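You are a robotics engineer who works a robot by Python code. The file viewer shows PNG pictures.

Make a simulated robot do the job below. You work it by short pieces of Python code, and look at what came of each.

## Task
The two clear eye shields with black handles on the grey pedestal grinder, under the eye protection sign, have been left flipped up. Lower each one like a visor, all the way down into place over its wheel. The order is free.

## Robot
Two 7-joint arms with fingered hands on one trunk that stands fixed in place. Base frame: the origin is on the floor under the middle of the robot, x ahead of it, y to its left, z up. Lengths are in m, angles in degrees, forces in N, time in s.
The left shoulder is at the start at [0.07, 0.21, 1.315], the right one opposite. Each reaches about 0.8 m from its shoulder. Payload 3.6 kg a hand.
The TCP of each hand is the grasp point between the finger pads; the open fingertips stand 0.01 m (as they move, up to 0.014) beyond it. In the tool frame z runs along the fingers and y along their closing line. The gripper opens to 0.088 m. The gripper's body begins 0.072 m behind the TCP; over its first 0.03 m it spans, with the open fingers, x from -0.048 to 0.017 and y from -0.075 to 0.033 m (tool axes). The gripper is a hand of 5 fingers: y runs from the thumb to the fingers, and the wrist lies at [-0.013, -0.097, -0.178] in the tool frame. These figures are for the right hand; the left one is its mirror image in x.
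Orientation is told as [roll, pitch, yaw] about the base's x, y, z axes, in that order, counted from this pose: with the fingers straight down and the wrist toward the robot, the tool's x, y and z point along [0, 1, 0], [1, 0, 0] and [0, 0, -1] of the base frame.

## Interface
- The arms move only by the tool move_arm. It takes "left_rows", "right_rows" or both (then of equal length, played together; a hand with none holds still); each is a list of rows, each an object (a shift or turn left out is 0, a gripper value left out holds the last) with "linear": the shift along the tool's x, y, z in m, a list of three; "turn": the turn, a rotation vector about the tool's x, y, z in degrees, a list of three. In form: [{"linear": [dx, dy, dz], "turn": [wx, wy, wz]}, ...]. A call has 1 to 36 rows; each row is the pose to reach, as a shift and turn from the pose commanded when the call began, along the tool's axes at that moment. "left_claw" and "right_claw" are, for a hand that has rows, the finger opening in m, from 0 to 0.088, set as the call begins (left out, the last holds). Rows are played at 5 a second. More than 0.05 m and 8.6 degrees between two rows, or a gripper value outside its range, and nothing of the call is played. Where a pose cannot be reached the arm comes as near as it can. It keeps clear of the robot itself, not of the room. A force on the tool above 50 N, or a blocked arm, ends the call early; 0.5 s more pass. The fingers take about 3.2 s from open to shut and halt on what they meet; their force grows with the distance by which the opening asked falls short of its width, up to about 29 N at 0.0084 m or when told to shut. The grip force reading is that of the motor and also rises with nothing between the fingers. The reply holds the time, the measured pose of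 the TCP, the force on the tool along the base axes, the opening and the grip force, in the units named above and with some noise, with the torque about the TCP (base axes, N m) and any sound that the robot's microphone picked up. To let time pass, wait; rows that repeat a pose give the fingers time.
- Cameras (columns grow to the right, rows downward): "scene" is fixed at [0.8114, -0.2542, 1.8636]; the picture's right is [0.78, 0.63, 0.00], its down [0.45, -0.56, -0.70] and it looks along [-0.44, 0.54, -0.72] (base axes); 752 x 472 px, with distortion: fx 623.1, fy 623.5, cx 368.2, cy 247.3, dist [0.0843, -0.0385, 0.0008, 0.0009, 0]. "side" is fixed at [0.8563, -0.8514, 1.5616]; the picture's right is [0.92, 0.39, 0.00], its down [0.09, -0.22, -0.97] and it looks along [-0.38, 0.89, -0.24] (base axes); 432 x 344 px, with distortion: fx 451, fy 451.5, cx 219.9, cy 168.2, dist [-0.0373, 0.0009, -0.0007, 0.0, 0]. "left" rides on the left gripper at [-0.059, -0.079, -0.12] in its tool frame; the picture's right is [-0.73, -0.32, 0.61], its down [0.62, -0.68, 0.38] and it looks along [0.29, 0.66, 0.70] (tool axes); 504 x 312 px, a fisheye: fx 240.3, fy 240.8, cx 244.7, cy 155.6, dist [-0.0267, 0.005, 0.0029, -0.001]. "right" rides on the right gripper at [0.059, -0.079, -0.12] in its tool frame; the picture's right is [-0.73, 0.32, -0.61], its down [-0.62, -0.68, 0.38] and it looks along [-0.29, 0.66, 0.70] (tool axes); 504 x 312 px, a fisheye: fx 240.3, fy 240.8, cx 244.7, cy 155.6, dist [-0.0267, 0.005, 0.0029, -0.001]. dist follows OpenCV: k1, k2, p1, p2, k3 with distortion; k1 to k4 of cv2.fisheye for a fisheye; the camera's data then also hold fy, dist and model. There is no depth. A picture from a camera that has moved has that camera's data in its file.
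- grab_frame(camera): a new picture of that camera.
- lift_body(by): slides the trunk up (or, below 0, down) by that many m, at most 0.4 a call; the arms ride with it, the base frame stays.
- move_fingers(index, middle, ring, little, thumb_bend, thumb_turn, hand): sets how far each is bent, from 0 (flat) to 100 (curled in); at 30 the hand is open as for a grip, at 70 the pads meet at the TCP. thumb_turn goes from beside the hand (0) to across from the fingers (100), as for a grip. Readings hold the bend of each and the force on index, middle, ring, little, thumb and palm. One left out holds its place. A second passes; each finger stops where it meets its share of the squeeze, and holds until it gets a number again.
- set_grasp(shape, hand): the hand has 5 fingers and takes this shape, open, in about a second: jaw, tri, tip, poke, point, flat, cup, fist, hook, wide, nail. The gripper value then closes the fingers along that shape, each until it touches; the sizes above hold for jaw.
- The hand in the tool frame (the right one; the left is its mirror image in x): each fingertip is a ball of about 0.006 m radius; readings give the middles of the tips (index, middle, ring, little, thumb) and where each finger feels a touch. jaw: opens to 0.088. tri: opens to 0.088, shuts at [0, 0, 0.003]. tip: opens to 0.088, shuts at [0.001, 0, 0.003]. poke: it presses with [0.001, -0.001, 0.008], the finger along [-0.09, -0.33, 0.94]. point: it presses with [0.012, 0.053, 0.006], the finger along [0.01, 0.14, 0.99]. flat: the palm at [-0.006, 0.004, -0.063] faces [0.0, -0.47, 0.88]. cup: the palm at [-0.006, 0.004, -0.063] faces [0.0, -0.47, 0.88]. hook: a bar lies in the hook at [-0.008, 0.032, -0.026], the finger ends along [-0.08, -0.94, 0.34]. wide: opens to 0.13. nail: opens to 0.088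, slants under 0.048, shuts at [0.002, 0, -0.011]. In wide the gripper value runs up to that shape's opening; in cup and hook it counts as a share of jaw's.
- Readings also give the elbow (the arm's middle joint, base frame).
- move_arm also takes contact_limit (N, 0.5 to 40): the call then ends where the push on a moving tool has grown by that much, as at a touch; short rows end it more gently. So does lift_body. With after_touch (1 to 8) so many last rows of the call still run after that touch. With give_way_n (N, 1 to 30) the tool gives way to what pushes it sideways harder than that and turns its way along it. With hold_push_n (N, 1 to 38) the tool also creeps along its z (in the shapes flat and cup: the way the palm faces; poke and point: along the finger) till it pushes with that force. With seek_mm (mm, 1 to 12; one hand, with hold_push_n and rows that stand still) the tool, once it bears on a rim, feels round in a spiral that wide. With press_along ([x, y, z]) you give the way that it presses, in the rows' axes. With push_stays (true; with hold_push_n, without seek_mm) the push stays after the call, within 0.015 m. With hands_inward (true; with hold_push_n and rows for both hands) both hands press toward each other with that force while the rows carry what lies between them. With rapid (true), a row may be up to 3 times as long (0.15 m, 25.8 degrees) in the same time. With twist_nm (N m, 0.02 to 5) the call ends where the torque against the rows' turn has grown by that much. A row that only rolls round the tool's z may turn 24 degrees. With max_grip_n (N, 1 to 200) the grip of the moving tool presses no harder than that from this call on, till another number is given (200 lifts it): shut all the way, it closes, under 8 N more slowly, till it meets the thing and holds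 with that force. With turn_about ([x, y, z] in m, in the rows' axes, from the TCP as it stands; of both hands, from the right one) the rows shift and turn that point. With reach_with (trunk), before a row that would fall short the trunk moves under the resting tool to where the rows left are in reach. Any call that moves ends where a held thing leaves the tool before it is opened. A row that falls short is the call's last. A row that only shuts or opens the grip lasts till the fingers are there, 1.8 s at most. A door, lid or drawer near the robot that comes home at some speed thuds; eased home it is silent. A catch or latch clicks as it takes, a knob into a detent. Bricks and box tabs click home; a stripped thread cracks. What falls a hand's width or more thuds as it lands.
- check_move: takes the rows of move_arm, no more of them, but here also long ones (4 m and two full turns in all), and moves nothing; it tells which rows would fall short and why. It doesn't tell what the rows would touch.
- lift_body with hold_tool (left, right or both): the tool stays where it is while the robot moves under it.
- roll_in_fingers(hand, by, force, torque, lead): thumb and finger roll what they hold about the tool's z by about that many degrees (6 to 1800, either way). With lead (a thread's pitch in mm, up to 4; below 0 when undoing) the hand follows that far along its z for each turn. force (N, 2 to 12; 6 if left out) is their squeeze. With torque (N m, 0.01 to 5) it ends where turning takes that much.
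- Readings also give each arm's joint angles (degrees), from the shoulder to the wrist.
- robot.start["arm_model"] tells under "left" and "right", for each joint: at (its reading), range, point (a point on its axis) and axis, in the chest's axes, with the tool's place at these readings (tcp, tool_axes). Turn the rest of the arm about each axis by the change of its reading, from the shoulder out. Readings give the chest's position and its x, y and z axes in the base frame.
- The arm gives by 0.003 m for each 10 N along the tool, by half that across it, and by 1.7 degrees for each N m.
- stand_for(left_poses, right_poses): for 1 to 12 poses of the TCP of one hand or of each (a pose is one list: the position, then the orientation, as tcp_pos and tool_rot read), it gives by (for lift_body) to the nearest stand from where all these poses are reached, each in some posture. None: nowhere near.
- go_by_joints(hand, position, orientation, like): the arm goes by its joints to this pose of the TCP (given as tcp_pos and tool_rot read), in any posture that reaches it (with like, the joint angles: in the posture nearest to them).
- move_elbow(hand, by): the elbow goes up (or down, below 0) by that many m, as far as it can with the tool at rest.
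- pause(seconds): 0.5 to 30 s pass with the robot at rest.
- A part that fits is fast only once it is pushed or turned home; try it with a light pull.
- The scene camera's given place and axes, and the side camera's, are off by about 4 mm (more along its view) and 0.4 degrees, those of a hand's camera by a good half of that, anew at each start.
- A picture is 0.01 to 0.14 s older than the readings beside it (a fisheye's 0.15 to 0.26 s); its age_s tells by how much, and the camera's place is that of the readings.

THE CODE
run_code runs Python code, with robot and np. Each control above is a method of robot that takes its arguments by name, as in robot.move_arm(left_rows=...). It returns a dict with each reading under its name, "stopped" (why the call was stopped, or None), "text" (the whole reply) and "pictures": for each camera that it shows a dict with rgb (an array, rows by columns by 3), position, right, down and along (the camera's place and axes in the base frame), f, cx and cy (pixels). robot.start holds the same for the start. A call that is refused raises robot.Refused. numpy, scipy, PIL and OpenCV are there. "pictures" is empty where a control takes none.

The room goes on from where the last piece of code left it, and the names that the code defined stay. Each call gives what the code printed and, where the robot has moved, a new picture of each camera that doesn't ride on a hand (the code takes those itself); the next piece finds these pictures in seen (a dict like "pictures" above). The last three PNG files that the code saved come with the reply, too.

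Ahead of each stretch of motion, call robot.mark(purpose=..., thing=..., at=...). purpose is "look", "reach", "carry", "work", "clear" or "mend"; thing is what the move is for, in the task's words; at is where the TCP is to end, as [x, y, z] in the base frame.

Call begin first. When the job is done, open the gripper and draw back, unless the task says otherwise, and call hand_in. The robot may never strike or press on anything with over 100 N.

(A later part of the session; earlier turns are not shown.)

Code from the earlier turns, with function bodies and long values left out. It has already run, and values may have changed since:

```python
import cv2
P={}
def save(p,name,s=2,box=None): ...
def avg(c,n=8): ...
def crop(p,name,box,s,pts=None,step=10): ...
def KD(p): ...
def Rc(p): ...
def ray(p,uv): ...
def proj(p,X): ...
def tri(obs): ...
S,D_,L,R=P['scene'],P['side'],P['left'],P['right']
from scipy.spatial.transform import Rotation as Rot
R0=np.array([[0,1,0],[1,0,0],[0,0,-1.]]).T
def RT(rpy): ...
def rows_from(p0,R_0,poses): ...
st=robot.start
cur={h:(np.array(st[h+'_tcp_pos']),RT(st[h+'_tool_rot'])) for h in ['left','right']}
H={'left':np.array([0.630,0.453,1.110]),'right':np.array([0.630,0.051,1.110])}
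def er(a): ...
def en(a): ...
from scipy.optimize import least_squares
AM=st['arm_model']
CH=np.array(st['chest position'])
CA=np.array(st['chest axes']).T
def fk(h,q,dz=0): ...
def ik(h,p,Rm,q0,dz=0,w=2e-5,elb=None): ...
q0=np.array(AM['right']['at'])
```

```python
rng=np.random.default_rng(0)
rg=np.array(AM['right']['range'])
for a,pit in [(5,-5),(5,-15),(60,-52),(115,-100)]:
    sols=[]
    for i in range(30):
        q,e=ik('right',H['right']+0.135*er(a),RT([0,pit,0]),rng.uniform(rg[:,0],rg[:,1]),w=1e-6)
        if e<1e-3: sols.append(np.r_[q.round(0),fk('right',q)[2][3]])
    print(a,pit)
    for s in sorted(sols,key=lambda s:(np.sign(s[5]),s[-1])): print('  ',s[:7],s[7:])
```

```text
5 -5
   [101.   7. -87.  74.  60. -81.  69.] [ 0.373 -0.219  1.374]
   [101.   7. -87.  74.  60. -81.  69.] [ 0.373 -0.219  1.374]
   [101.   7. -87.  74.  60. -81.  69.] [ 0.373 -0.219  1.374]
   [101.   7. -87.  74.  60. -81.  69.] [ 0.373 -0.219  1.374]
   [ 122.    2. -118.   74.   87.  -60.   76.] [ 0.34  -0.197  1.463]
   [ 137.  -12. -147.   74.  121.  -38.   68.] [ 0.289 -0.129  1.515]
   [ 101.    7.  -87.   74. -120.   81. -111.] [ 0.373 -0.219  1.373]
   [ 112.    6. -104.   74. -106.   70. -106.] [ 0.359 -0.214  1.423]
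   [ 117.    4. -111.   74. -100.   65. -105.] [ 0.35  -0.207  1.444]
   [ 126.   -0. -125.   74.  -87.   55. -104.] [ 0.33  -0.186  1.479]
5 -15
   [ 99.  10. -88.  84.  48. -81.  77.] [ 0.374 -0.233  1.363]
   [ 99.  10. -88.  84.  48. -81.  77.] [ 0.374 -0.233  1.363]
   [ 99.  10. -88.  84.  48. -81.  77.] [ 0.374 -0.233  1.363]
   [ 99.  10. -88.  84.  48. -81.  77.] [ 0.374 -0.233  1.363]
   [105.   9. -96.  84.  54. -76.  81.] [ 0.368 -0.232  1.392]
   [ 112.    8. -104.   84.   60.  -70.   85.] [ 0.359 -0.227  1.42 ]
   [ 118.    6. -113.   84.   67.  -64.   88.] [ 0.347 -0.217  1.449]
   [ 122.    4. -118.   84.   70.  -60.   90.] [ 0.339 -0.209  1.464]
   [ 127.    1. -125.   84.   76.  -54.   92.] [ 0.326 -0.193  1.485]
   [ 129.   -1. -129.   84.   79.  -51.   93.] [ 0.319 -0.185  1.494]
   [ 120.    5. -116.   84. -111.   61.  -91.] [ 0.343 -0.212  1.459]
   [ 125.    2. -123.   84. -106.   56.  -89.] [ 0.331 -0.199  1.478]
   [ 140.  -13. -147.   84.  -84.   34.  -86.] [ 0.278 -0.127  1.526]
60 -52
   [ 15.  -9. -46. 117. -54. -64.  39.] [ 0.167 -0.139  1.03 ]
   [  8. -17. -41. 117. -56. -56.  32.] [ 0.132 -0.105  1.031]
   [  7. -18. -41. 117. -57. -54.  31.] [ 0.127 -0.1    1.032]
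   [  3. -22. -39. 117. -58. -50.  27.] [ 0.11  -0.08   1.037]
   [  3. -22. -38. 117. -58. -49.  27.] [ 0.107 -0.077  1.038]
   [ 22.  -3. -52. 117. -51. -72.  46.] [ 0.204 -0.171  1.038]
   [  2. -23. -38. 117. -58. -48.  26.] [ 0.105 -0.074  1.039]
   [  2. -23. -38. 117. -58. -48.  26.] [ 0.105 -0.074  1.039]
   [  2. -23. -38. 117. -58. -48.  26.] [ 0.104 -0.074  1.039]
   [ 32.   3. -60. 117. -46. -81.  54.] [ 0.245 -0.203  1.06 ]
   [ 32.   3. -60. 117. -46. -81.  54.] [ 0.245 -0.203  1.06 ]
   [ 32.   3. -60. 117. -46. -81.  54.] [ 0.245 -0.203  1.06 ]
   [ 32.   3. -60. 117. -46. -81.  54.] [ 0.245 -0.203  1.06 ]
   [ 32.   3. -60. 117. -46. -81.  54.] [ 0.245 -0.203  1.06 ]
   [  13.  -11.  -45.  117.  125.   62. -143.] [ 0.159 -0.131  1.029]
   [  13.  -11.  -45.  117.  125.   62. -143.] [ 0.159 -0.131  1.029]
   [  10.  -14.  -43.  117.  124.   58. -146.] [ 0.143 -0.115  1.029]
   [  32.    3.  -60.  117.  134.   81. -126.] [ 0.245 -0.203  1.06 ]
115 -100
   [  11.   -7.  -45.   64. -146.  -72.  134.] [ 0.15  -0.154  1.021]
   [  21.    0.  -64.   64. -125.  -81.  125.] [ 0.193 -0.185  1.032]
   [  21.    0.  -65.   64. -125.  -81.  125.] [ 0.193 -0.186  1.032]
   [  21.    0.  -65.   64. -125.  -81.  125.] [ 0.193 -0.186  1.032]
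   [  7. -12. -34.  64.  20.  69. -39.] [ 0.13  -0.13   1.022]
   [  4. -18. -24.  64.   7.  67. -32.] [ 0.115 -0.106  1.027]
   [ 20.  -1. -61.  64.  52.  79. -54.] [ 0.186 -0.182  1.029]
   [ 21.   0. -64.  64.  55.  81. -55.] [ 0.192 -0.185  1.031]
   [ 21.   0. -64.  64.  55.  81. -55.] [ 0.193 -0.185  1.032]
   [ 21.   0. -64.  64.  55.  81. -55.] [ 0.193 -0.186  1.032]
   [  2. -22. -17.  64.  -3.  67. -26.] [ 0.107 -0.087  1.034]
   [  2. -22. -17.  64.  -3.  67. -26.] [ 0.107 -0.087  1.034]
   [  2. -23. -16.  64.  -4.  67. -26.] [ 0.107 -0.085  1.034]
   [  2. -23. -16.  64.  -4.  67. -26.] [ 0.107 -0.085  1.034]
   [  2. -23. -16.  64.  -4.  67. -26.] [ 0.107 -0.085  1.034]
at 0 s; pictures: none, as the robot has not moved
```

```python
def Rh(ah,beta): return RT([0,-ah,0])@Rot.from_euler('y',beta,degrees=True).as_matrix()
h='right'
for beta in [20,30,40,50,60]:
  for p0,p1 in [(5,125),(5,100),(5,80)]:
    poses=[(H[h]+0.19*er(5),Rh(p0,beta))]+[(H[h]+0.135*er(a),Rh(p0+(p1-p0)*(a-5)/120,beta)) for a in np.arange(5,126,10)]
    r=robot.check_move(**{h+'_rows':rows_from(*cur[h],poses)})
    print(beta,p0,p1,r['text'].split('\n')[0])
for beta in [30,45]:
  for qs in [AM['right']['at'],[60,30,-40,90,30,-60,60],[0,90,0,90,-90,-50,-20]]:
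    q=np.array(qs,float); print(beta)
    for a in np.arange(5,126,15):
      q,e=ik(h,H[h]+0.135*er(a),Rh(5+(a-5)*0.9,beta),q)
      print('  ',a,q.round(0),round(e,4),fk(h,q)[2][3],fk(h,q)[2][5])
```

```text
end (1 is at the shoulder); short by 0.019 m and 5.0 degrees; another posture of the arm reaches the last pose; with reach_with the robot looks for a place from which the rows are in reach)
30 5 125 right hand would fall short: row 5, 6, 7, 8, 9, 10, 11, 12, 13, 14 (row 5: joint 5 at its end (1 is at the shoulder); short by 0.007 m and 3.0 degrees; the last pose is in reach with the trunk moved by -0.1 m; with reach_with the robot looks for a place from which the rows are in reach)
30 5 100 right hand would fall short: row 6, 7, 8, 9, 10, 11, 12, 13, 14 (row 6: joint 5 at its end (1 is at the shoulder); short by 0.019 m and 6.0 degrees; another posture of the arm reaches the last pose; with reach_with the robot looks for a place from which the rows are in reach)
30 5 80 right hand would fall short: row 7, 8, 9, 10, 11, 12, 13, 14 (row 7: joint 5 at its end (1 is at the shoulder); short by 0.025 m and 7.0 degrees; another posture of the arm reaches the last pose; with reach_with the robot looks for a place from which the rows are in reach)
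40 5 125 right hand would fall short: row 5, 6, 7, 8, 9, 10, 11, 12, 13, 14 (row 5: joint 5 at its end (1 is at the shoulder); short by 0.013 m and 5.0 degrees; the last pose is in reach with the trunk moved by -0.1 m; with reach_with the robot looks for a place from which the rows are in reach)
40 5 100 right hand would fall short: row 5, 6, 7, 8, 9, 10, 11, 12, 13, 14 (row 5: joint 5 at its end (1 is at the shoulder); short by 0.006 m and 2.0 degrees; another posture of the arm reaches the last pose; with reach_with the robot looks for a place from which the rows are in reach)
40 5 80 right hand would fall short: row 6, 7, 8, 9, 10, 11, 12, 13, 14 (row 6: joint 5 at its end (1 is at the shoulder); short by 0.018 m and 5.0 degrees; another posture of the arm reaches the last pose; with reach_with the robot looks for a place from which the rows are in reach)
50 5 125 right hand would fall short: row 12, 13, 14 (row 12: joint 5, 7 at its end (1 is at the shoulder); short by 0.018 m and 8.0 degrees; the last pose is in reach with the trunk moved by -0.1 m; with reach_with the robot looks for a place from which the rows are in reach)
50 5 100 every row is in reach
50 5 80 every row is in reach
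60 5 125 right hand would fall short: row 14 (row 14: joint 5, 6, 7 at its end (1 is at the shoulder); short by 0.024 m and 11.0 degrees; the last pose is in reach with the trunk moved by -0.1 m; with reach_with the robot looks for a place from which the rows are in reach)
60 5 100 every row is in reach
60 5 80 every row is in reach
30
   5 [ 114.   20. -111.   88. -104.   39.  -89.] 0.0 [ 0.347 -0.289  1.425] [ 0.509 -0.049  1.383]
   20 [ 108.   26. -106.  105. -139.   49.  -67.] 0.0 [ 0.347 -0.32   1.396] [ 0.445 -0.049  1.346]
   35 [ 105.   27. -109.  117. -164.   60.  -54.] 0.0037 [ 0.349 -0.326  1.378] [ 0.393 -0.048  1.298]
   50 [ 137.  -14. -147.  123. -164.   75.    4.] 0.0342 [ 0.289 -0.122  1.512] [ 0.336 -0.017  1.244]
   65 [ 135.  -18. -147.  122. -164.   81.    0.] 0.0719 [ 0.29  -0.099  1.5  ] [ 0.329 -0.003  1.226]
   80 [ 134.  -22. -147.  117. -164.   81.   -5.] 0.1367 [ 0.289 -0.082  1.489] [0.335 0.015 1.217]
   95 [ 130.  -23. -147.  111. -164.   81.  -13.] 0.2028 [ 0.299 -0.076  1.471] [0.348 0.035 1.204]
   110 [ 124.  -23. -147.  104. -164.   81.  -22.] 0.2683 [ 0.313 -0.076  1.448] [0.366 0.053 1.19 ]
   125 [ 119.  -23. -147.   97. -164.   81.  -30.] 0.3322 [ 0.324 -0.076  1.425] [0.385 0.069 1.178]
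30
   5 [ 69.  11. -46.  88.  41. -80.  63.] 0.0 [ 0.363 -0.247  1.224] [ 0.509 -0.049  1.383]
   20 [ 61.  16. -49. 105.  27. -76.  69.] 0.0 [ 0.344 -0.272  1.187] [ 0.445 -0.049  1.346]
   35 [ 53.  20. -54. 117.   9. -71.  73.] 0.0 [ 0.318 -0.291  1.148] [ 0.392 -0.049  1.295]
   50 [ 43.  23. -59. 123. -14. -62.  77.] 0.0 [ 0.281 -0.305  1.11 ] [ 0.353 -0.049  1.231]
   65 [ 33.  25. -63. 122. -42. -51.  86.] 0.0 [ 0.24  -0.315  1.078] [ 0.331 -0.049  1.16 ]
   80 [ 31.  26. -70. 113. -75. -48. 109.] 0.0 [ 0.225 -0.323  1.072] [ 0.327 -0.049  1.085]
   95 [  34.   25.  -80.   98. -100.  -59.  129.] 0.0 [ 0.237 -0.315  1.076] [ 0.341 -0.049  1.012]
   110 [  37.   19.  -86.   77. -115.  -74.  142.] 0.0 [ 0.253 -0.281  1.075] [ 0.373 -0.049  0.944]
   125 [  24.    1.  -49.   47. -164.  -81.  167.] 0.0041 [ 0.213 -0.192  1.041] [ 0.419 -0.05   0.889]
30
   5 [ -66.  147.   71.  101. -112.   38.  -85.] 0.0613 [ 0.323 -0.354  1.416] [ 0.477 -0.108  1.38 ]
   20 [ -66.  147.   69.  112. -140.   42.  -64.] 0.0407 [ 0.323 -0.355  1.414] [ 0.434 -0.091  1.351]
   35 [ -66.  147.   63.  122. -164.   52.  -49.] 0.0395 [ 0.324 -0.356  1.412] [ 0.39  -0.089  1.312]
   50 [ -66.  147.   66.  128. -164.   61.  -54.] 0.0838 [ 0.324 -0.355  1.413] [ 0.358 -0.081  1.318]
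   65 [ -66.  147.   68.  132. -164.   67.  -60.] 0.1481 [ 0.324 -0.355  1.414] [ 0.334 -0.077  1.322]
   80 [ -66.  147.   70.  135. -164.   71.  -65.] 0.2175 [ 0.323 -0.355  1.415] [ 0.317 -0.076  1.326]
   95 [ -66.  147.   71.  137. -164.   72.  -72.] 0.2886 [ 0.323 -0.354  1.416] [ 0.309 -0.075  1.33 ]
   110 [ -66.  147.   72.  136. -164.   69.  -80.] 0.3594 [ 0.323 -0.354  1.416] [ 0.314 -0.073  1.335]
   125 [ -66.  147.   72.  131. -164.   58.  -93.] 0.4271 [ 0.323 -0.354  1.416] [ 0.338 -0.072  1.34 ]
45
   5 [ 102.   28. -100.   91. -114.   33.  -84.] 0.0 [ 0.35  -0.327  1.369] [ 0.512 -0.084  1.353]
   20 [  91.   33.  -91.  107. -148.   41.  -69.] 0.0 [ 0.343 -0.354  1.319] [ 0.455 -0.084  1.317]
   35 [  38.   15.  -38.  117. -164.   55. -120.] 0.0003 [ 0.275 -0.275  1.092] [ 0.409 -0.084  1.269]
   50 [  14.   -4.  -23.  121. -164.   44. -159.] 0.0 [ 0.171 -0.18   1.024] [ 0.375 -0.084  1.21 ]
   65 [   7.    5.  -29.  118. -164.   19. -164.] 0.0 [ 0.136 -0.222  1.013] [ 0.358 -0.084  1.144]
   80 [   6.   12.  -35.  110. -164.   -6. -169.] 0.0 [ 0.128 -0.256  1.014] [ 0.356 -0.084  1.076]
   95 [  11.   16.  -42.   95. -164.  -31. -172.] 0.0069 [ 0.152 -0.275  1.023] [ 0.376 -0.088  1.01 ]
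   110 [  22.   15.  -51.   72. -164.  -57. -172.] 0.0267 [ 0.2   -0.267  1.04 ] [ 0.42  -0.096  0.949]
   125 [  33.    7.  -57.   44. -164.  -81. -172.] 0.0444 [ 0.251 -0.222  1.064] [ 0.467 -0.1    0.91 ]
45
   5 [ 62.  14. -41.  91.  45. -68.  66.] 0.0 [ 0.348 -0.266  1.192] [ 0.512 -0.084  1.352]
   20 [ 53.  18. -43. 107.  31. -62.  68.] 0.0 [ 0.322 -0.286  1.152] [ 0.455 -0.084  1.317]
   35 [ 43.  20. -44. 117.  15. -54.  68.] 0.0 [ 0.286 -0.298  1.111] [ 0.408 -0.084  1.268]
   50 [ 30.  21. -44. 121.  -3. -40.  67.] 0.0 [ 0.237 -0.3    1.07 ] [ 0.375 -0.084  1.21 ]
   65 [ 16.  17. -40. 118. -19. -20.  62.] 0.0 [ 0.174 -0.282  1.032] [ 0.358 -0.084  1.144]
   80 [  4.   8. -31. 110. -26.   6.  51.] 0.0 [ 0.117 -0.239  1.01 ] [ 0.356 -0.084  1.076]
   95 [  2.   2. -25.  95. -26.  32.  38.] 0.0 [ 0.107 -0.207  1.008] [ 0.372 -0.084  1.01 ]
   110 [  8.  -2. -22.  75. -24.  57.  26.] 0.0 [ 0.138 -0.189  1.014] [ 0.404 -0.084  0.949]
   125 [ 26.   2. -41.  45.  -1.  81.   5.] 0.0017 [ 0.224 -0.2    1.046] [ 0.449 -0.084  0.899]
45
   5 [ -66.  147.   66.  100. -117.   24.  -72.] 0.0419 [ 0.324 -0.355  1.413] [ 0.488 -0.12   1.355]
   20 [ -66.  147.   63.  110. -158.   30.  -40.] 0.0234 [ 0.324 -0.356  1.412] [ 0.447 -0.105  1.323]
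   35 [ -66.  147.   64.  118. -164.   41.  -42.] 0.0496 [ 0.324 -0.355  1.412] [ 0.409 -0.091  1.322]
   50 [ -66.  147.   67.  124. -164.   50.  -49.] 0.1067 [ 0.324 -0.355  1.414] [ 0.377 -0.081  1.327]
   65 [ -66.  147.   69.  129. -164.   56.  -57.] 0.1691 [ 0.323 -0.355  1.415] [ 0.351 -0.076  1.33 ]
   80 [ -66.  147.   70.  131. -164.   58.  -65.] 0.2339 [ 0.323 -0.354  1.415] [ 0.337 -0.074  1.334]
   95 [ -66.  147.   71.  131. -164.   55.  -75.] 0.2989 [ 0.323 -0.354  1.416] [ 0.337 -0.073  1.337]
   110 [ -66.  131.   67.  125. -164.   16. -103.] 0.3606 [ 0.276 -0.426  1.393] [ 0.392 -0.163  1.338]
   125 [ -66.  147.   23.  100.  -94.  -79. -172.] 0.2929 [ 0.322 -0.368  1.396] [ 0.471 -0.261  1.168]
at 0 s; pictures: scene, side
```

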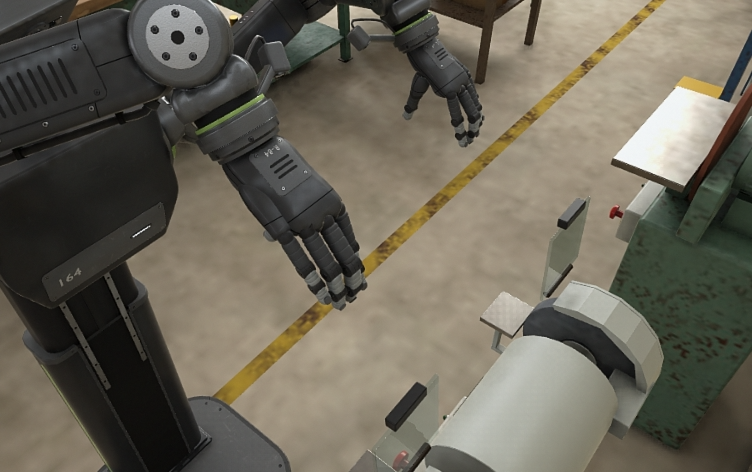

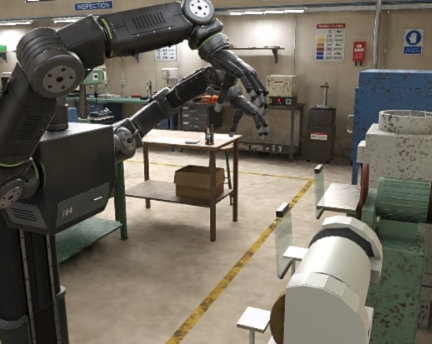

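```python
H={'left':np.array([0.6305,0.451,1.109]),'right':np.array([0.631,0.0505,1.109])}
cur={'left':(np.array(st['left_tcp_pos']),RT([0,0,0])),'right':(np.array(st['right_tcp_pos']),RT([0,0,0]))}
from scipy.spatial.transform import Slerp
def show(r,h):
    print('stopped',r['stopped'],'t',r['clock'])
    for k in ['tcp_pos','tool_rot','contact_force','ft_torque','finger_gap','gripper_force','finger forces','fingertips','joint angles','elbow']: print(' ',k,r.get(h+'_'+k))
    for l in r['text'].split('\n'):
        if not l.startswith(('left_','right_','chest','clock','trunk')) or 'touch' in l: print(' >',l)
def play(h,poses,**kw):
    r=robot.move_arm(**{h+'_rows':rows_from(*cur[h],poses)},**kw)
    cur[h]=(np.array(poses[-1][0]),poses[-1][1]) if not r['stopped'] else (np.array(r[h+'_tcp_pos']),RT(r[h+'_tool_rot']))
    show(r,h); return r
def ease(n): t=np.arange(1,n+1)/n; return 0.5-0.5*np.cos(np.pi*t)
def curve(h,p1,R1,n,via=None):
    p0,R_0=cur[h]; via=(p0+p1)/2 if via is None else np.array(via)
    sl=Slerp([0,1],Rot.from_matrix([R_0,R1]))
    return [((1-s)**2*p0+2*s*(1-s)*via+s*s*p1,sl(min(s,1)).as_matrix()) for s in ease(n)]
offL=np.array([0,-0.007,0])
pre=H['left']+offL+0.178*er(5.2)
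robot.mark(purpose='reach',thing='black handle of the left eye shield',at=(H['left']+offL+0.137*er(5.2)).tolist())
r=play('left',curve('left',pre,Rh(5.2,0),12,via=[0.585,0.44,1.335]),left_claw=0.042)
L2=avg('left',5);S2=avg('scene',3);D2=avg('side',3)
def model(h,a):
    pts=[H[h]+[0,y,0] for y in(-.04,.04)]
    pts+=[H[h]+[0,y,0]+rr*er(a)+n*en(a) for y in(-.029,.029) for rr in(.130,.142) for n in(-.0065,.0065)]
    pts+=[H[h]+[0,y,0]+rr*er(a) for y in(-.06,.06) for rr in(0,.130)]
    return np.array(pts)
crop(L2,'a.png',(150,70,370,270),5,proj(L2,model('left',5.2)))
crop(D2,'b.png',(260,100,370,240),7,proj(D2,model('left',5.2)))
```

```text
stopped None t 3.7
  tcp_pos [0.6114, 0.4444, 1.288]
  tool_rot [0.0, -5.2, -0.2]
  contact_force [0.3, 0.2, -0.5]
  ft_torque [0.03, 0.0, 0.0]
  finger_gap 0.0423
  gripper_force 0.0
  finger forces [0.0, 0.1, 0.0, 0.0, 0.0, 0.0]
  fingertips [[-0.0046, 0.0263, 0.0034], [0.0096, 0.0274, 0.0028], [0.0218, 0.0267, 0.0001], [0.0359, 0.029, -0.0105], [-0.0005, -0.0276, 0.0036]]
  joint angles [-35.8, 125.8, 30.4, 74.7, 116.4, -45.5, 5.5]
  elbow [0.2024, 0.453, 1.4554]
 > left joints allow a turn about the tool's z of: [50.0, -80.0]
at 4 s; pictures: scene, side, a.png, b.png
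```

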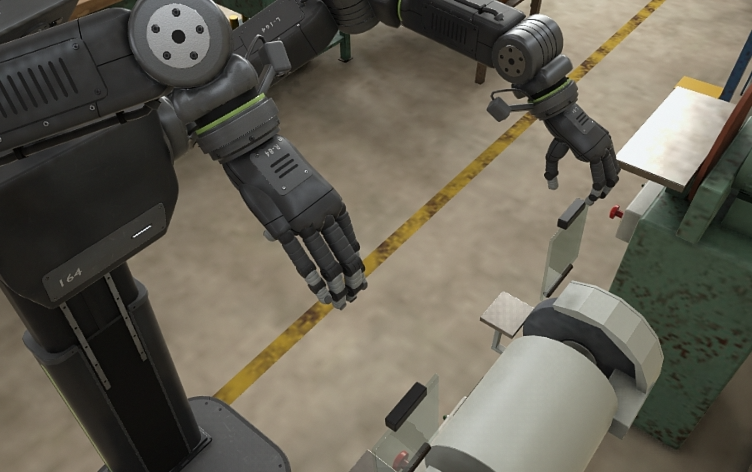

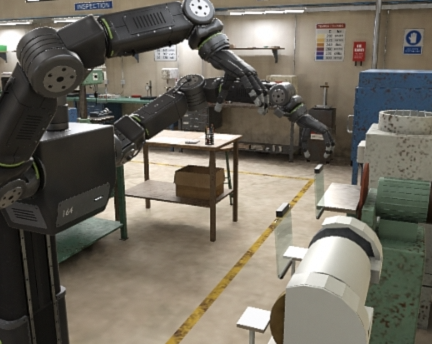

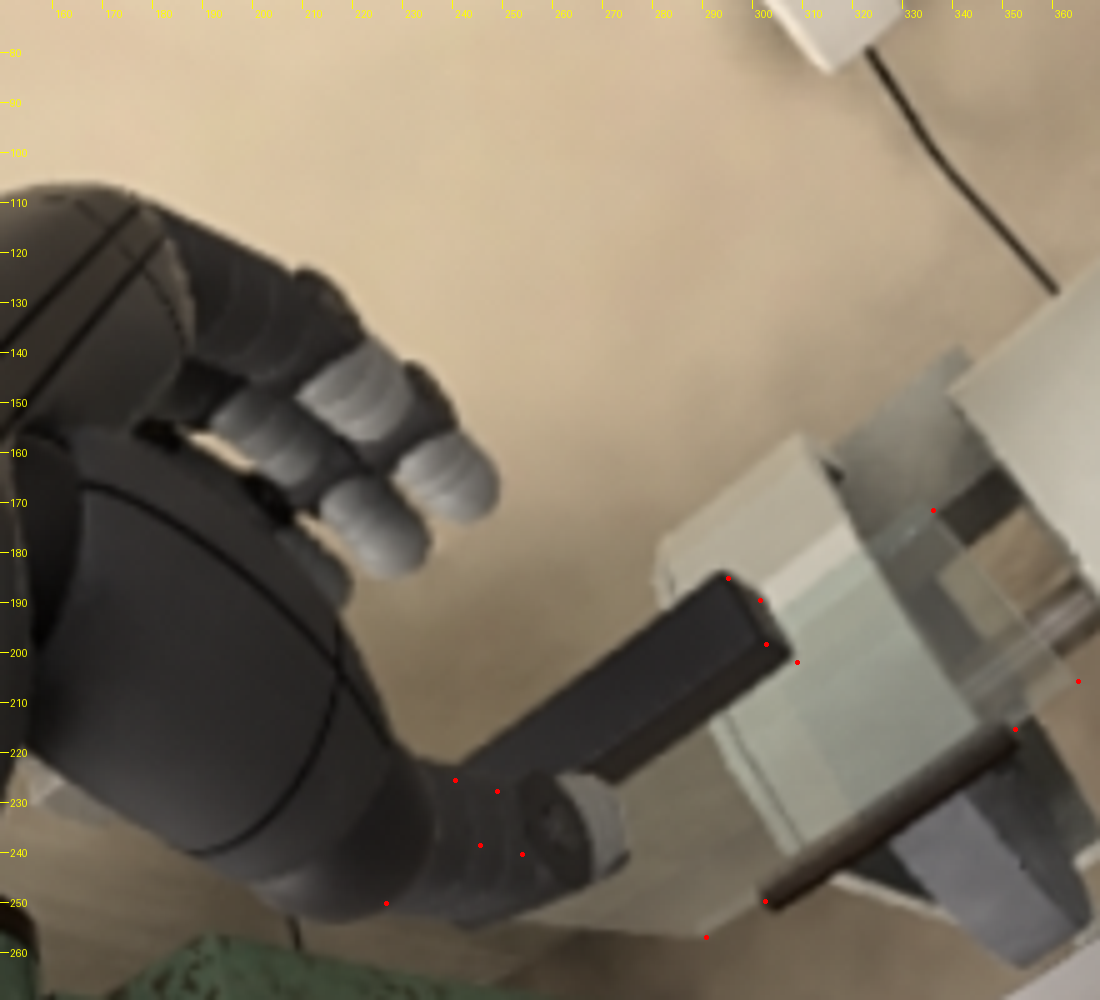

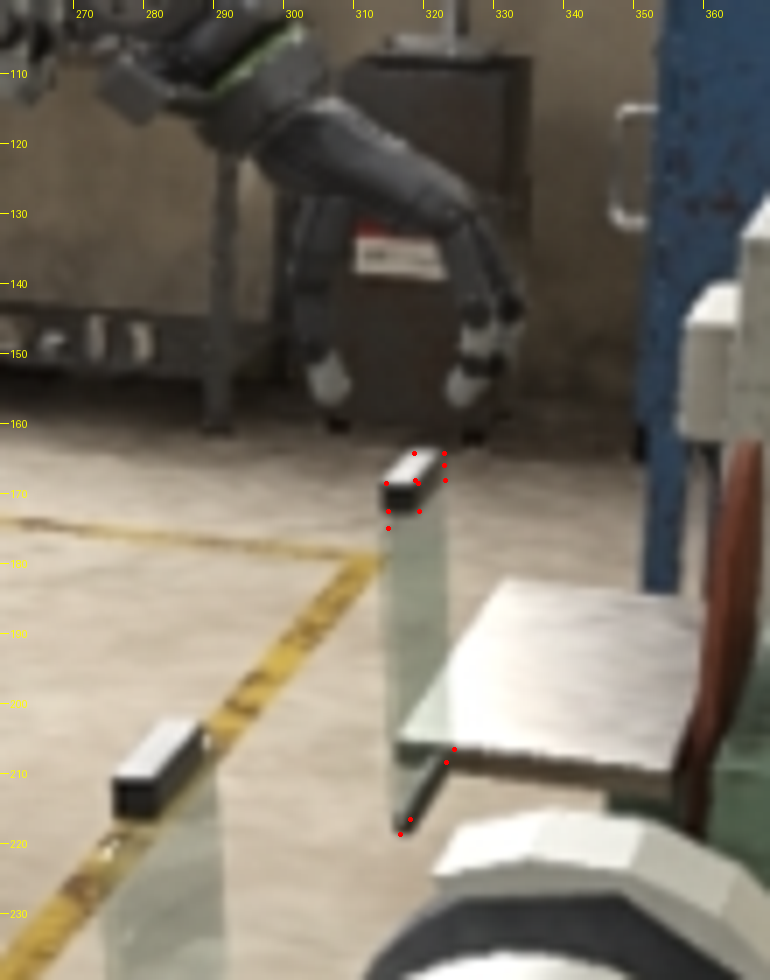

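```python
def meas(h,n=6):
    ps=[];Rs=[]
    for i in range(n):
        r=robot.grab_frame(camera=h)
        if h+'_tcp_pos' in r:
            ps.append(r[h+'_tcp_pos']);Rs.append(RT(r[h+'_tool_rot']))
        else: return None
    return np.mean(ps,0),Rot.from_matrix(Rs).mean().as_matrix()
def rpy(Rm): return Rot.from_matrix(Rm@R0.T).as_euler('xyz',degrees=True)
m=meas('left'); print(None if m is None else (m[0].round(4).tolist(),rpy(m[1])), cur['left'][0].round(4).tolist())
if m is None:
    cp=np.mean([robot.grab_frame(camera='left')['pictures']['left']['position'] for i in range(6)],0)
    m=(cp-cur['left'][1]@np.array([-0.059,-0.079,-0.12]),cur['left'][1]); print('from cam',m[0].round(4).tolist())
    m=((m[0]+np.array(r['left_tcp_pos']))/2,m[1])
cur['left']=m
g=H['left']+offL+0.137*er(5.2)
r=play('left',curve('left',g,Rh(5.2,0),5),left_claw=0.028)
r=play('left',[(g,Rh(5.2,0))],left_claw=0.0,max_grip_n=9)
L2=avg('left',3);D2=avg('side',3)
crop(L2,'a.png',(150,70,370,270),5,proj(L2,model('left',5.2)))
crop(D2,'b.png',(260,100,370,240),7,proj(D2,model('left',5.2)))
for p1 in [125,115,105]:
    poses=[(H['left']+offL+0.137*er(a),Rh(5.2+(p1-5)*(a-5)/120,0)) for a in np.arange(10,126,5)]
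    print(p1,robot.check_move(left_rows=rows_from(*cur['left'],poses))['text'].split('\n')[0])
```

```text
None [0.6144, 0.444, 1.2863]
from cam [0.6096, 0.4431, 1.2871]
stopped None t 5.4
  tcp_pos [0.6183, 0.4433, 1.2458]
  tool_rot [0.0, -5.2, -0.2]
  contact_force [0.3, -1.2, -1.1]
  ft_torque [0.01, -0.01, 0.01]
  finger_gap 0.0294
  gripper_force 0.1
  finger forces [0.0, 0.0, 0.1, 0.0, 0.0, 0.0]
  fingertips [[-0.0057, 0.0211, 0.003], [0.0093, 0.02, 0.0031], [0.0223, 0.021, 0.0004], [0.036, 0.022, -0.0096], [0.0, -0.0216, 0.0019]]
  joint angles [-40.2, 125.3, 29.6, 76.1, 114.8, -39.9, 7.0]
  elbow [0.2129, 0.4485, 1.4427]
 > left joints allow a turn about the tool's z of: [50.0, -80.0]
stopped None t 7.2
  tcp_pos [0.6179, 0.4429, 1.2461]
  tool_rot [0.1, -5.2, -0.3]
  contact_force [-0.7, -0.5, 0.1]
  ft_torque [-0.01, 0.01, -0.05]
  finger_gap 0.0117
  gripper_force 8.7
  finger forces [3.1, 2.7, 1.9, 0.6, 8.2, 0.1]
  fingertips [[-0.0047, 0.0102, 0.0033], [0.0088, 0.0096, 0.0029], [0.0241, 0.0091, 0.0014], [0.0352, 0.0063, -0.0098], [-0.0001, -0.0127, 0.002]]
  joint angles [-40.2, 125.3, 29.6, 76.1, 114.8, -39.9, 6.9]
  elbow [0.2129, 0.4485, 1.4427]
 > left_touch: [[-0.0051, 0.0058, 0.003], [0.0092, 0.0059, 0.003], [0.0234, 0.0054, 0.0017], [0.0351, 0.0072, -0.0051], [-0.0003, -0.009, 0.0024]]
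 > left joints allow a turn about the tool's z of: [50.0, -80.0]
125 left hand would fall short: row 22, 23, 24 (row 22: joint 6 at its end (1 is at the shoulder); short by 0.011 m and 5.0 degrees; the last pose is in reach with the trunk moved by -0.15 m; with reach_with the robot looks for a place from which the rows are in reach)
115 left hand would fall short: row 23, 24 (row 23: joint 6 at its end (1 is at the shoulder); short by 0.007 m and 3.0 degrees; the last pose is in reach with the trunk moved by -0.1 m; with reach_with the robot looks for a place from which the rows are in reach)
105 every row is in reach
at 7 s; pictures: scene, side, a.png, b.png
```

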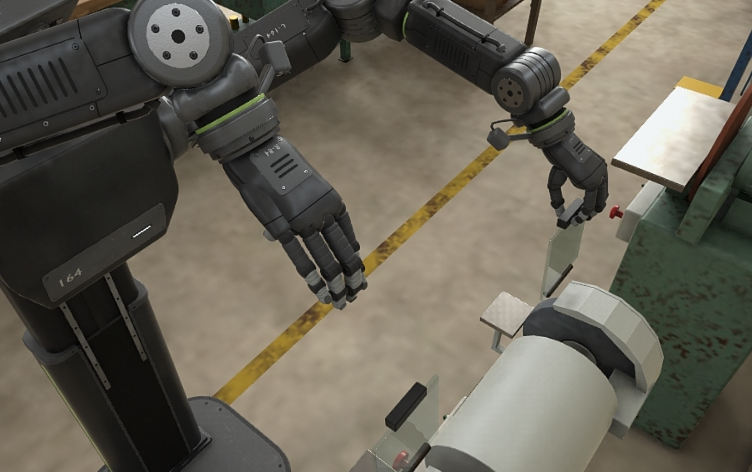

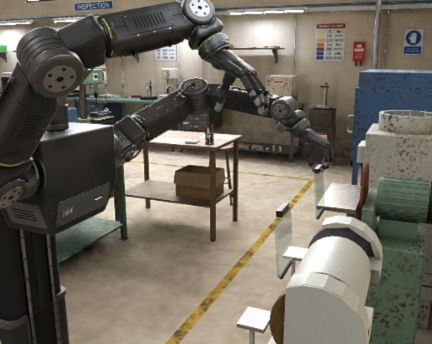

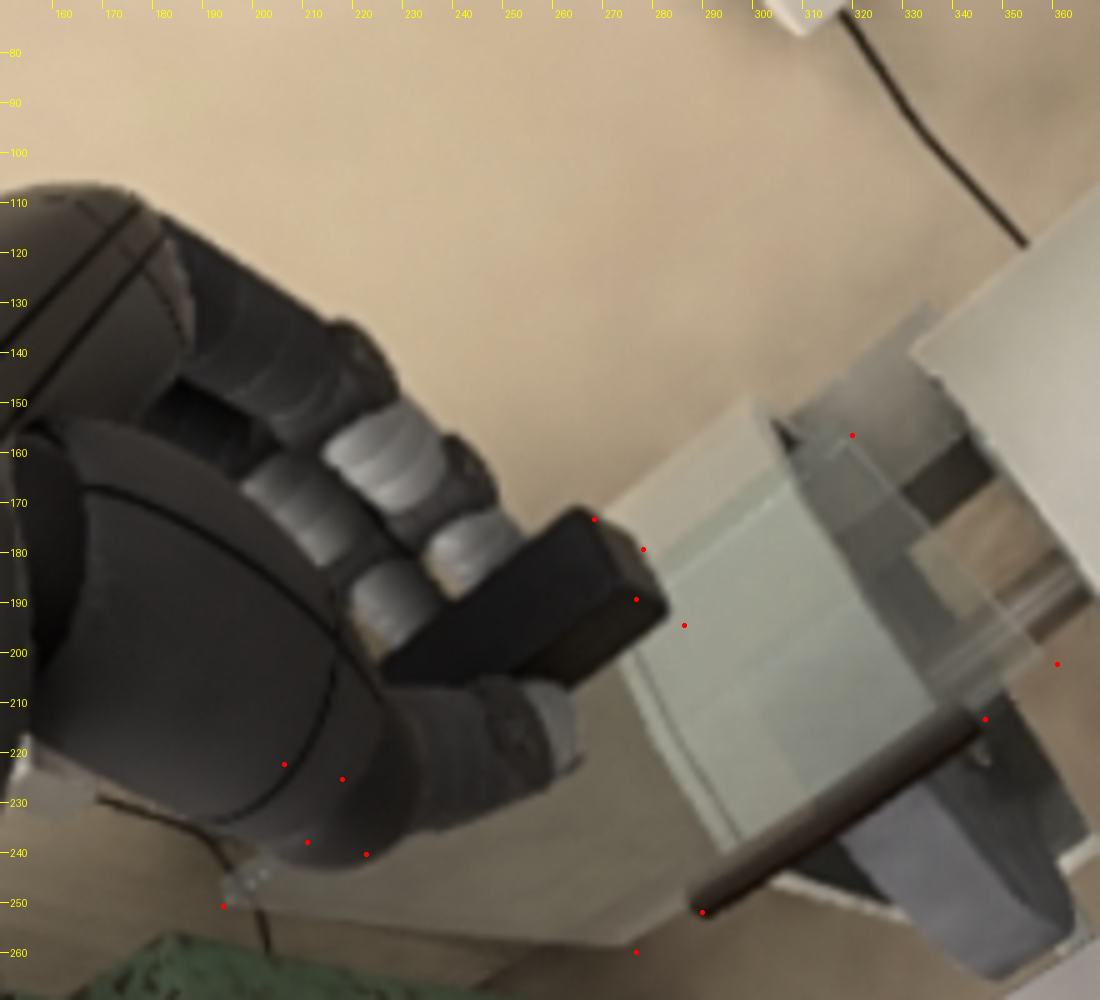

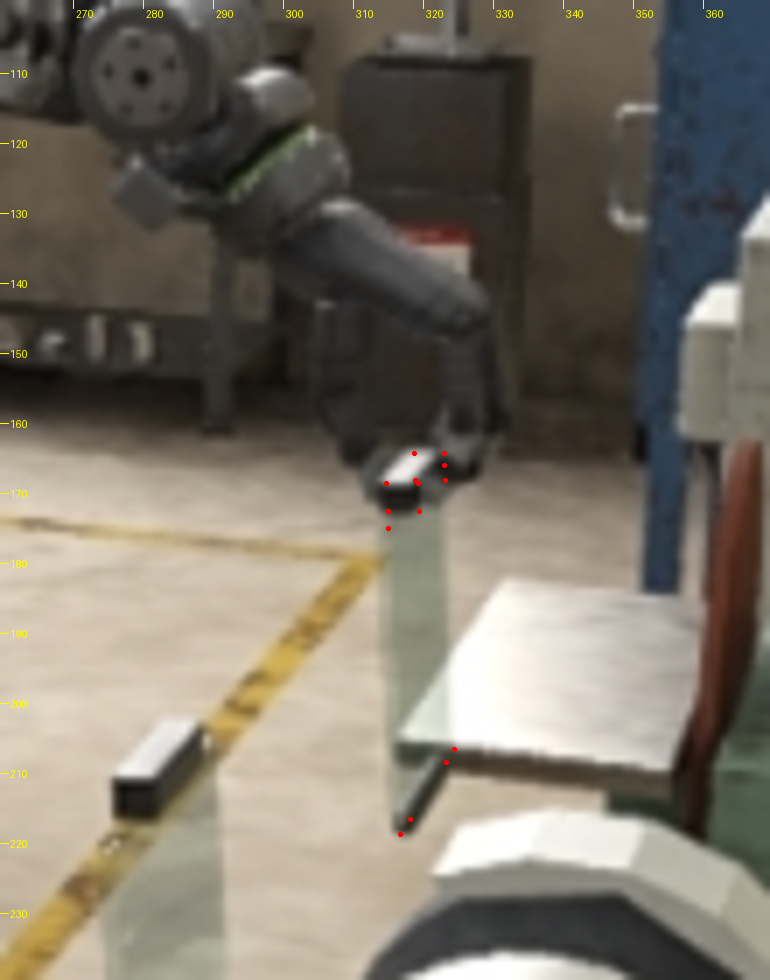

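```python
def ahL(a): return a-20*(max(a-45,0)/80)**2
def poseL(a,rr=0.137): return (H['left']+offL+rr*er(a),Rh(ahL(a),0))
robot.mark(purpose='work',thing='left eye shield',at=poseL(115)[0].tolist())
steps=np.array([1.5,3]+[4.5]*14+[3.5,2.5,1.3]); angs=5.2+np.cumsum(steps); print(angs)
r=play('left',[poseL(a) for a in angs])
print(cur['left'][0])
L2=avg('left',3);D2=avg('side',3);S2=avg('scene',3)
crop(L2,'a.png',(150,70,370,270),5,proj(L2,model('left',80)))
crop(S2,'b.png',(440,180,620,340),6,proj(S2,model('left',80)))
print(robot.check_move(left_rows=rows_from(*cur['left'],[poseL(a) for a in np.arange(82,136,2)]))['text'].split('\n')[0])
```

```text
[ 6.7  9.7 14.2 18.7 23.2 27.7 32.2 36.7 41.2 45.7 50.2 54.7 59.2 63.7 68.2 72.7 76.2 78.7 80. ]
stopped None t 11.7
  tcp_pos [0.4937, 0.4424, 1.1348]
  tool_rot [0.4, -76.2, 0.0]
  contact_force [-7.3, 4.8, 2.6]
  ft_torque [0.1, -0.06, 0.21]
  finger_gap 0.0112
  gripper_force 9.4
  finger forces [3.3, 3.0, 1.9, 10.7, 7.9, 0.1]
  fingertips [[-0.0047, 0.0102, 0.0033], [0.0088, 0.0096, 0.0029], [0.0222, 0.0103, -0.0003], [0.0363, 0.0043, -0.011], [0.0005, -0.0142, 0.0016]]
  joint angles [47.6, 88.1, -93.1, 106.6, -82.7, -70.0, 159.9]
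  elbow [0.098, 0.5148, 1.2883]
 > left_touch: [[-0.0046, 0.0065, 0.0035], [0.0086, 0.0052, 0.0029], [0.0228, 0.0053, 0.0005], [0.0368, 0.0052, -0.0053], [0.0011, -0.0097, 0.0024]]
 > left joints allow a turn about the tool's z of: [90.0, -40.0]
[0.496 0.444 1.133]
left hand would fall short: row 15, 16, 17, 18, 19, 20, 21, 22, 23, 24, 25, 26, 27 (row 15: joint 6, 7 at its end (1 is at the shoulder); short by 0.004 m and 1.0 degrees; the last pose is in reach with the trunk moved by -0.1 m; with reach_with the robot looks for a place from which the rows are in reach)
at 12 s; pictures: scene, side, a.png, b.png
```

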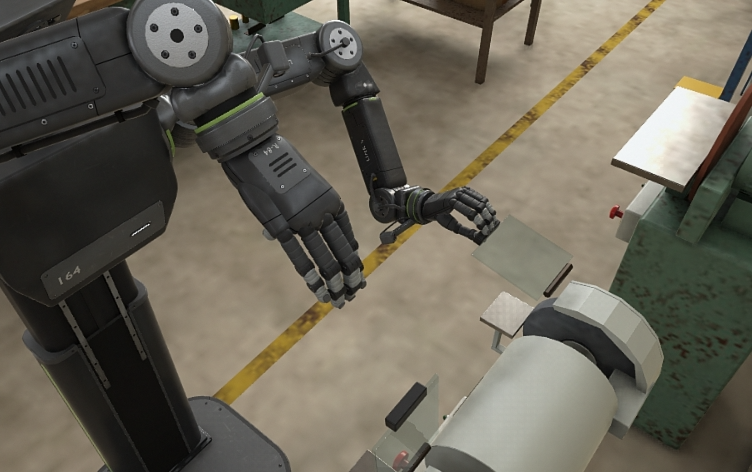

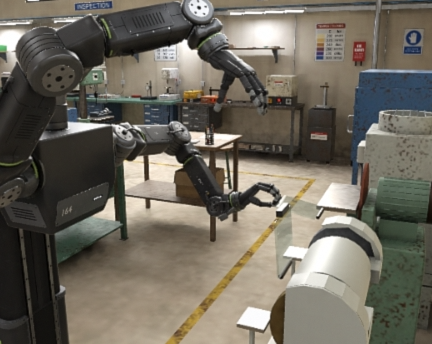

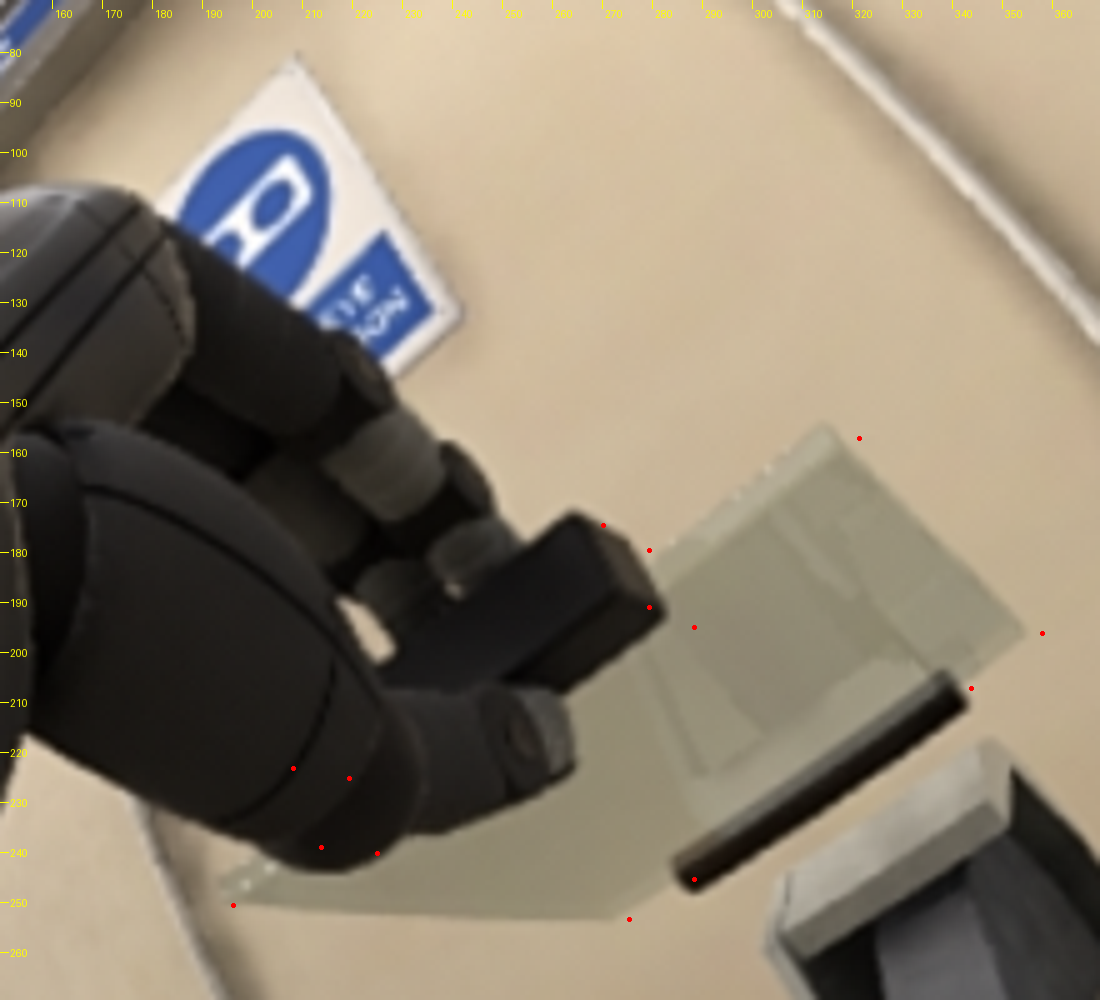

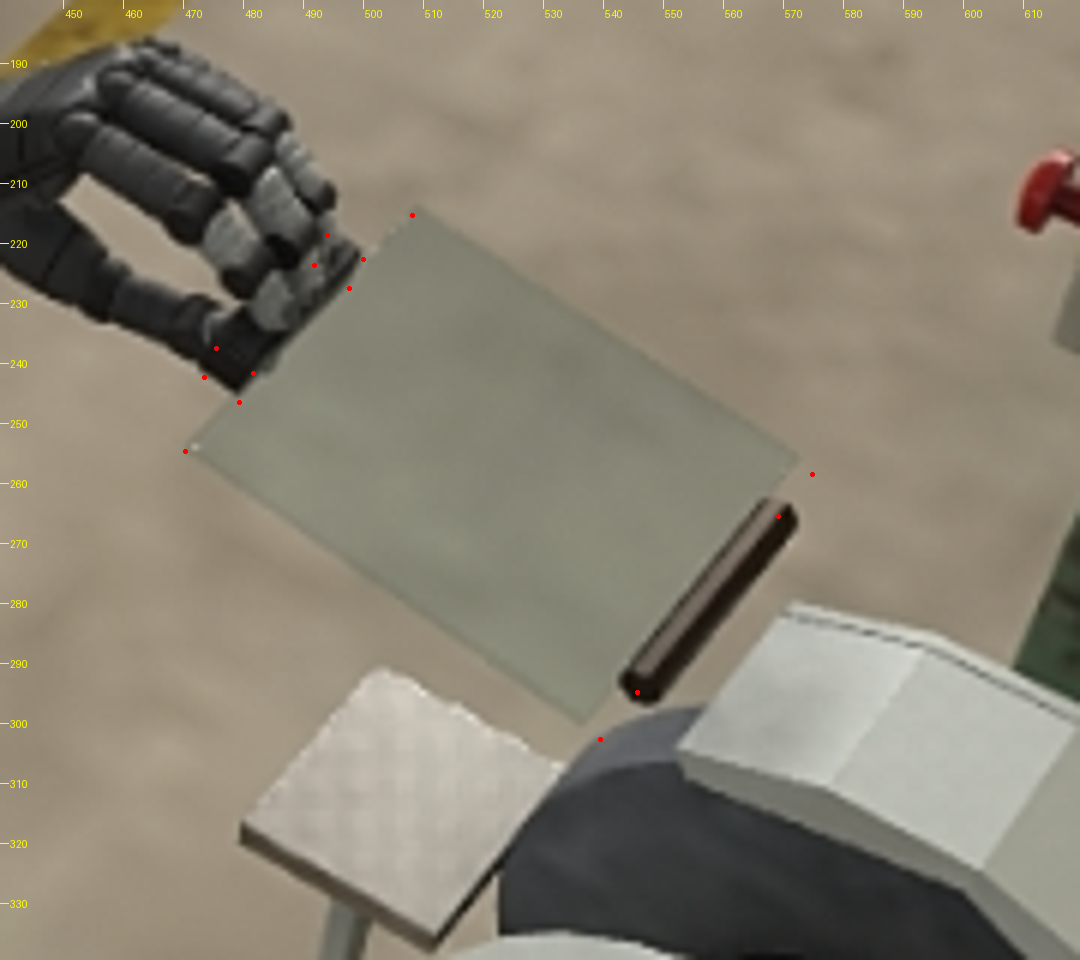

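```python
for k in [0.6,0.5,0.4,0.3,0.2,0.0]:
    poses=[(H['left']+offL+0.139*er(a),Rh(76.2+k*(a-80),0)) for a in np.arange(82,141,2)]
    t=robot.check_move(left_rows=rows_from(*cur['left'],poses))['text'].split('\n')[0]
    print(k,t)
```

```text
0.6 left hand would fall short: row 17, 18, 19, 20, 21, 22, 23, 24, 25, 26, 27, 28, 29, 30 (row 17: joint 6, 7 at its end (1 is at the shoulder); short by 0.007 m and 2.0 degrees; the last pose is in reach with the trunk moved by -0.15 m; with reach_with the robot looks for a place from which the rows are in reach)
0.5 left hand would fall short: row 18, 19, 20, 21, 22, 23, 24, 25, 26, 27, 28, 29, 30 (row 18: joint 6, 7 at its end (1 is at the shoulder); short by 0.004 m and 1.0 degrees; the last pose is in reach with the trunk moved by -0.1 m; with reach_with the robot looks for a place from which the rows are in reach)
0.4 left hand would fall short: row 21, 22, 23, 24, 25, 26, 27, 28, 29, 30 (row 21: joint 6, 7 at its end (1 is at the shoulder); short by 0.006 m and 1.0 degrees; the last pose is in reach with the trunk moved by -0.05 m; with reach_with the robot looks for a place from which the rows are in reach)
0.3 left hand would fall short: row 24, 25, 26, 27, 28, 29, 30 (row 24: joint 6, 7 at its end (1 is at the shoulder); short by 0.006 m and 1.0 degrees; another posture of the arm reaches the last pose; with reach_with the robot looks for a place from which the rows are in reach)
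0.2 left hand would fall short: row 27, 28, 29, 30 (row 27: joint 6, 7 at its end (1 is at the shoulder); short by 0.006 m and 1.0 degrees; another posture of the arm reaches the last pose; with reach_with the robot looks for a place from which the rows are in reach)
0.0 every row is in reach
at 12 s; pictures: scene, side
```

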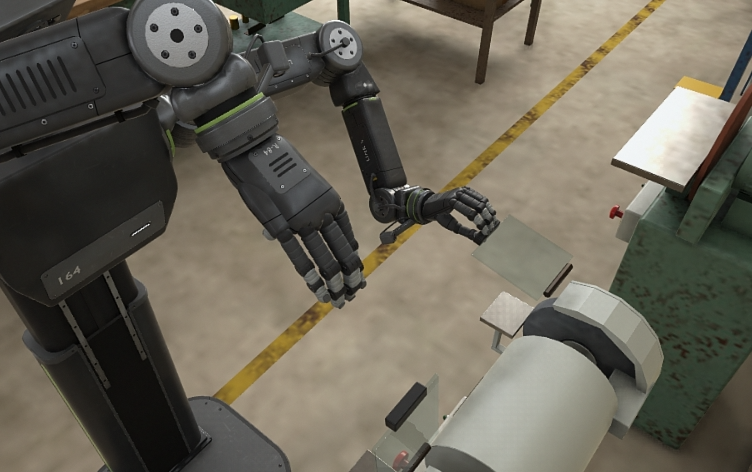

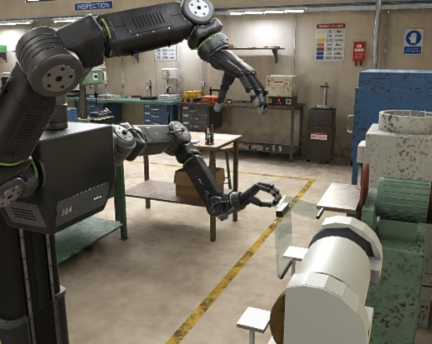

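```python
def poseL2(a,rr=0.1365):
    Rm=Rh(76.2+0.4*(a-80),0)
    return (H['left']+offL+rr*er(a)-Rm@np.array([0,0,0.003]),Rm)
def polar(h,p): d=np.array(p)-H[h]; return np.degrees(np.arctan2(-d[0],d[2])),np.hypot(d[0],d[2])
r=play('left',[poseL2(a) for a in np.arange(82,121,2)],contact_limit=6)
a,rr=polar('left',r['left_tcp_pos']);F=np.array(r['left_contact_force']);print(a,rr,'Fn',F@en(a),'Fr',F@er(a))
L2=avg('left',3);D2=avg('side',3);S2=avg('scene',3)
crop(L2,'a.png',(150,70,370,270),5,proj(L2,model('left',a)))
crop(S2,'b.png',(440,200,620,360),6,proj(S2,model('left',a)))
```

```text
stopped stopped in row 8 (left hand): the force on the tool changed by as much as was asked; the commanded pose now lies on the row's line, as far along as the tool got t 13.8
  tcp_pos [0.4909, 0.4397, 1.109]
  tool_rot [-1.1, -81.6, 0.3]
  contact_force [-2.3, 1.2, 2.3]
  ft_torque [0.07, -0.03, -0.03]
  finger_gap 0.0115
  gripper_force 9.0
  finger forces [4.2, 4.2, 1.5, 0.0, 8.1, 0.1]
  fingertips [[-0.0043, 0.0109, 0.0033], [0.01, 0.0111, 0.0033], [0.0227, 0.011, 0.0003], [0.0358, 0.0121, -0.0109], [0.0008, -0.0129, 0.0024]]
  joint angles [43.9, 82.1, -94.5, 99.0, -86.8, -79.6, 163.3]
  elbow [0.1179, 0.5072, 1.2648]
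 > left_touch: [[-0.0036, 0.0063, 0.004], [0.0108, 0.0071, 0.0043], [0.0222, 0.0069, 0.0013], -, [0.0014, -0.0088, 0.0018]]
 > left joints allow a turn about the tool's z of: [110.0, -30.0]
 > heard: thud
 > stopped in row 8 (left hand): the force on the tool changed by as much as was asked; the commanded pose now lies on the row's line, as far along as the tool got
90.0 0.13959999999999995 Fn 2.3 Fr 2.3
at 14 s; pictures: scene, side, a.png, b.png
```

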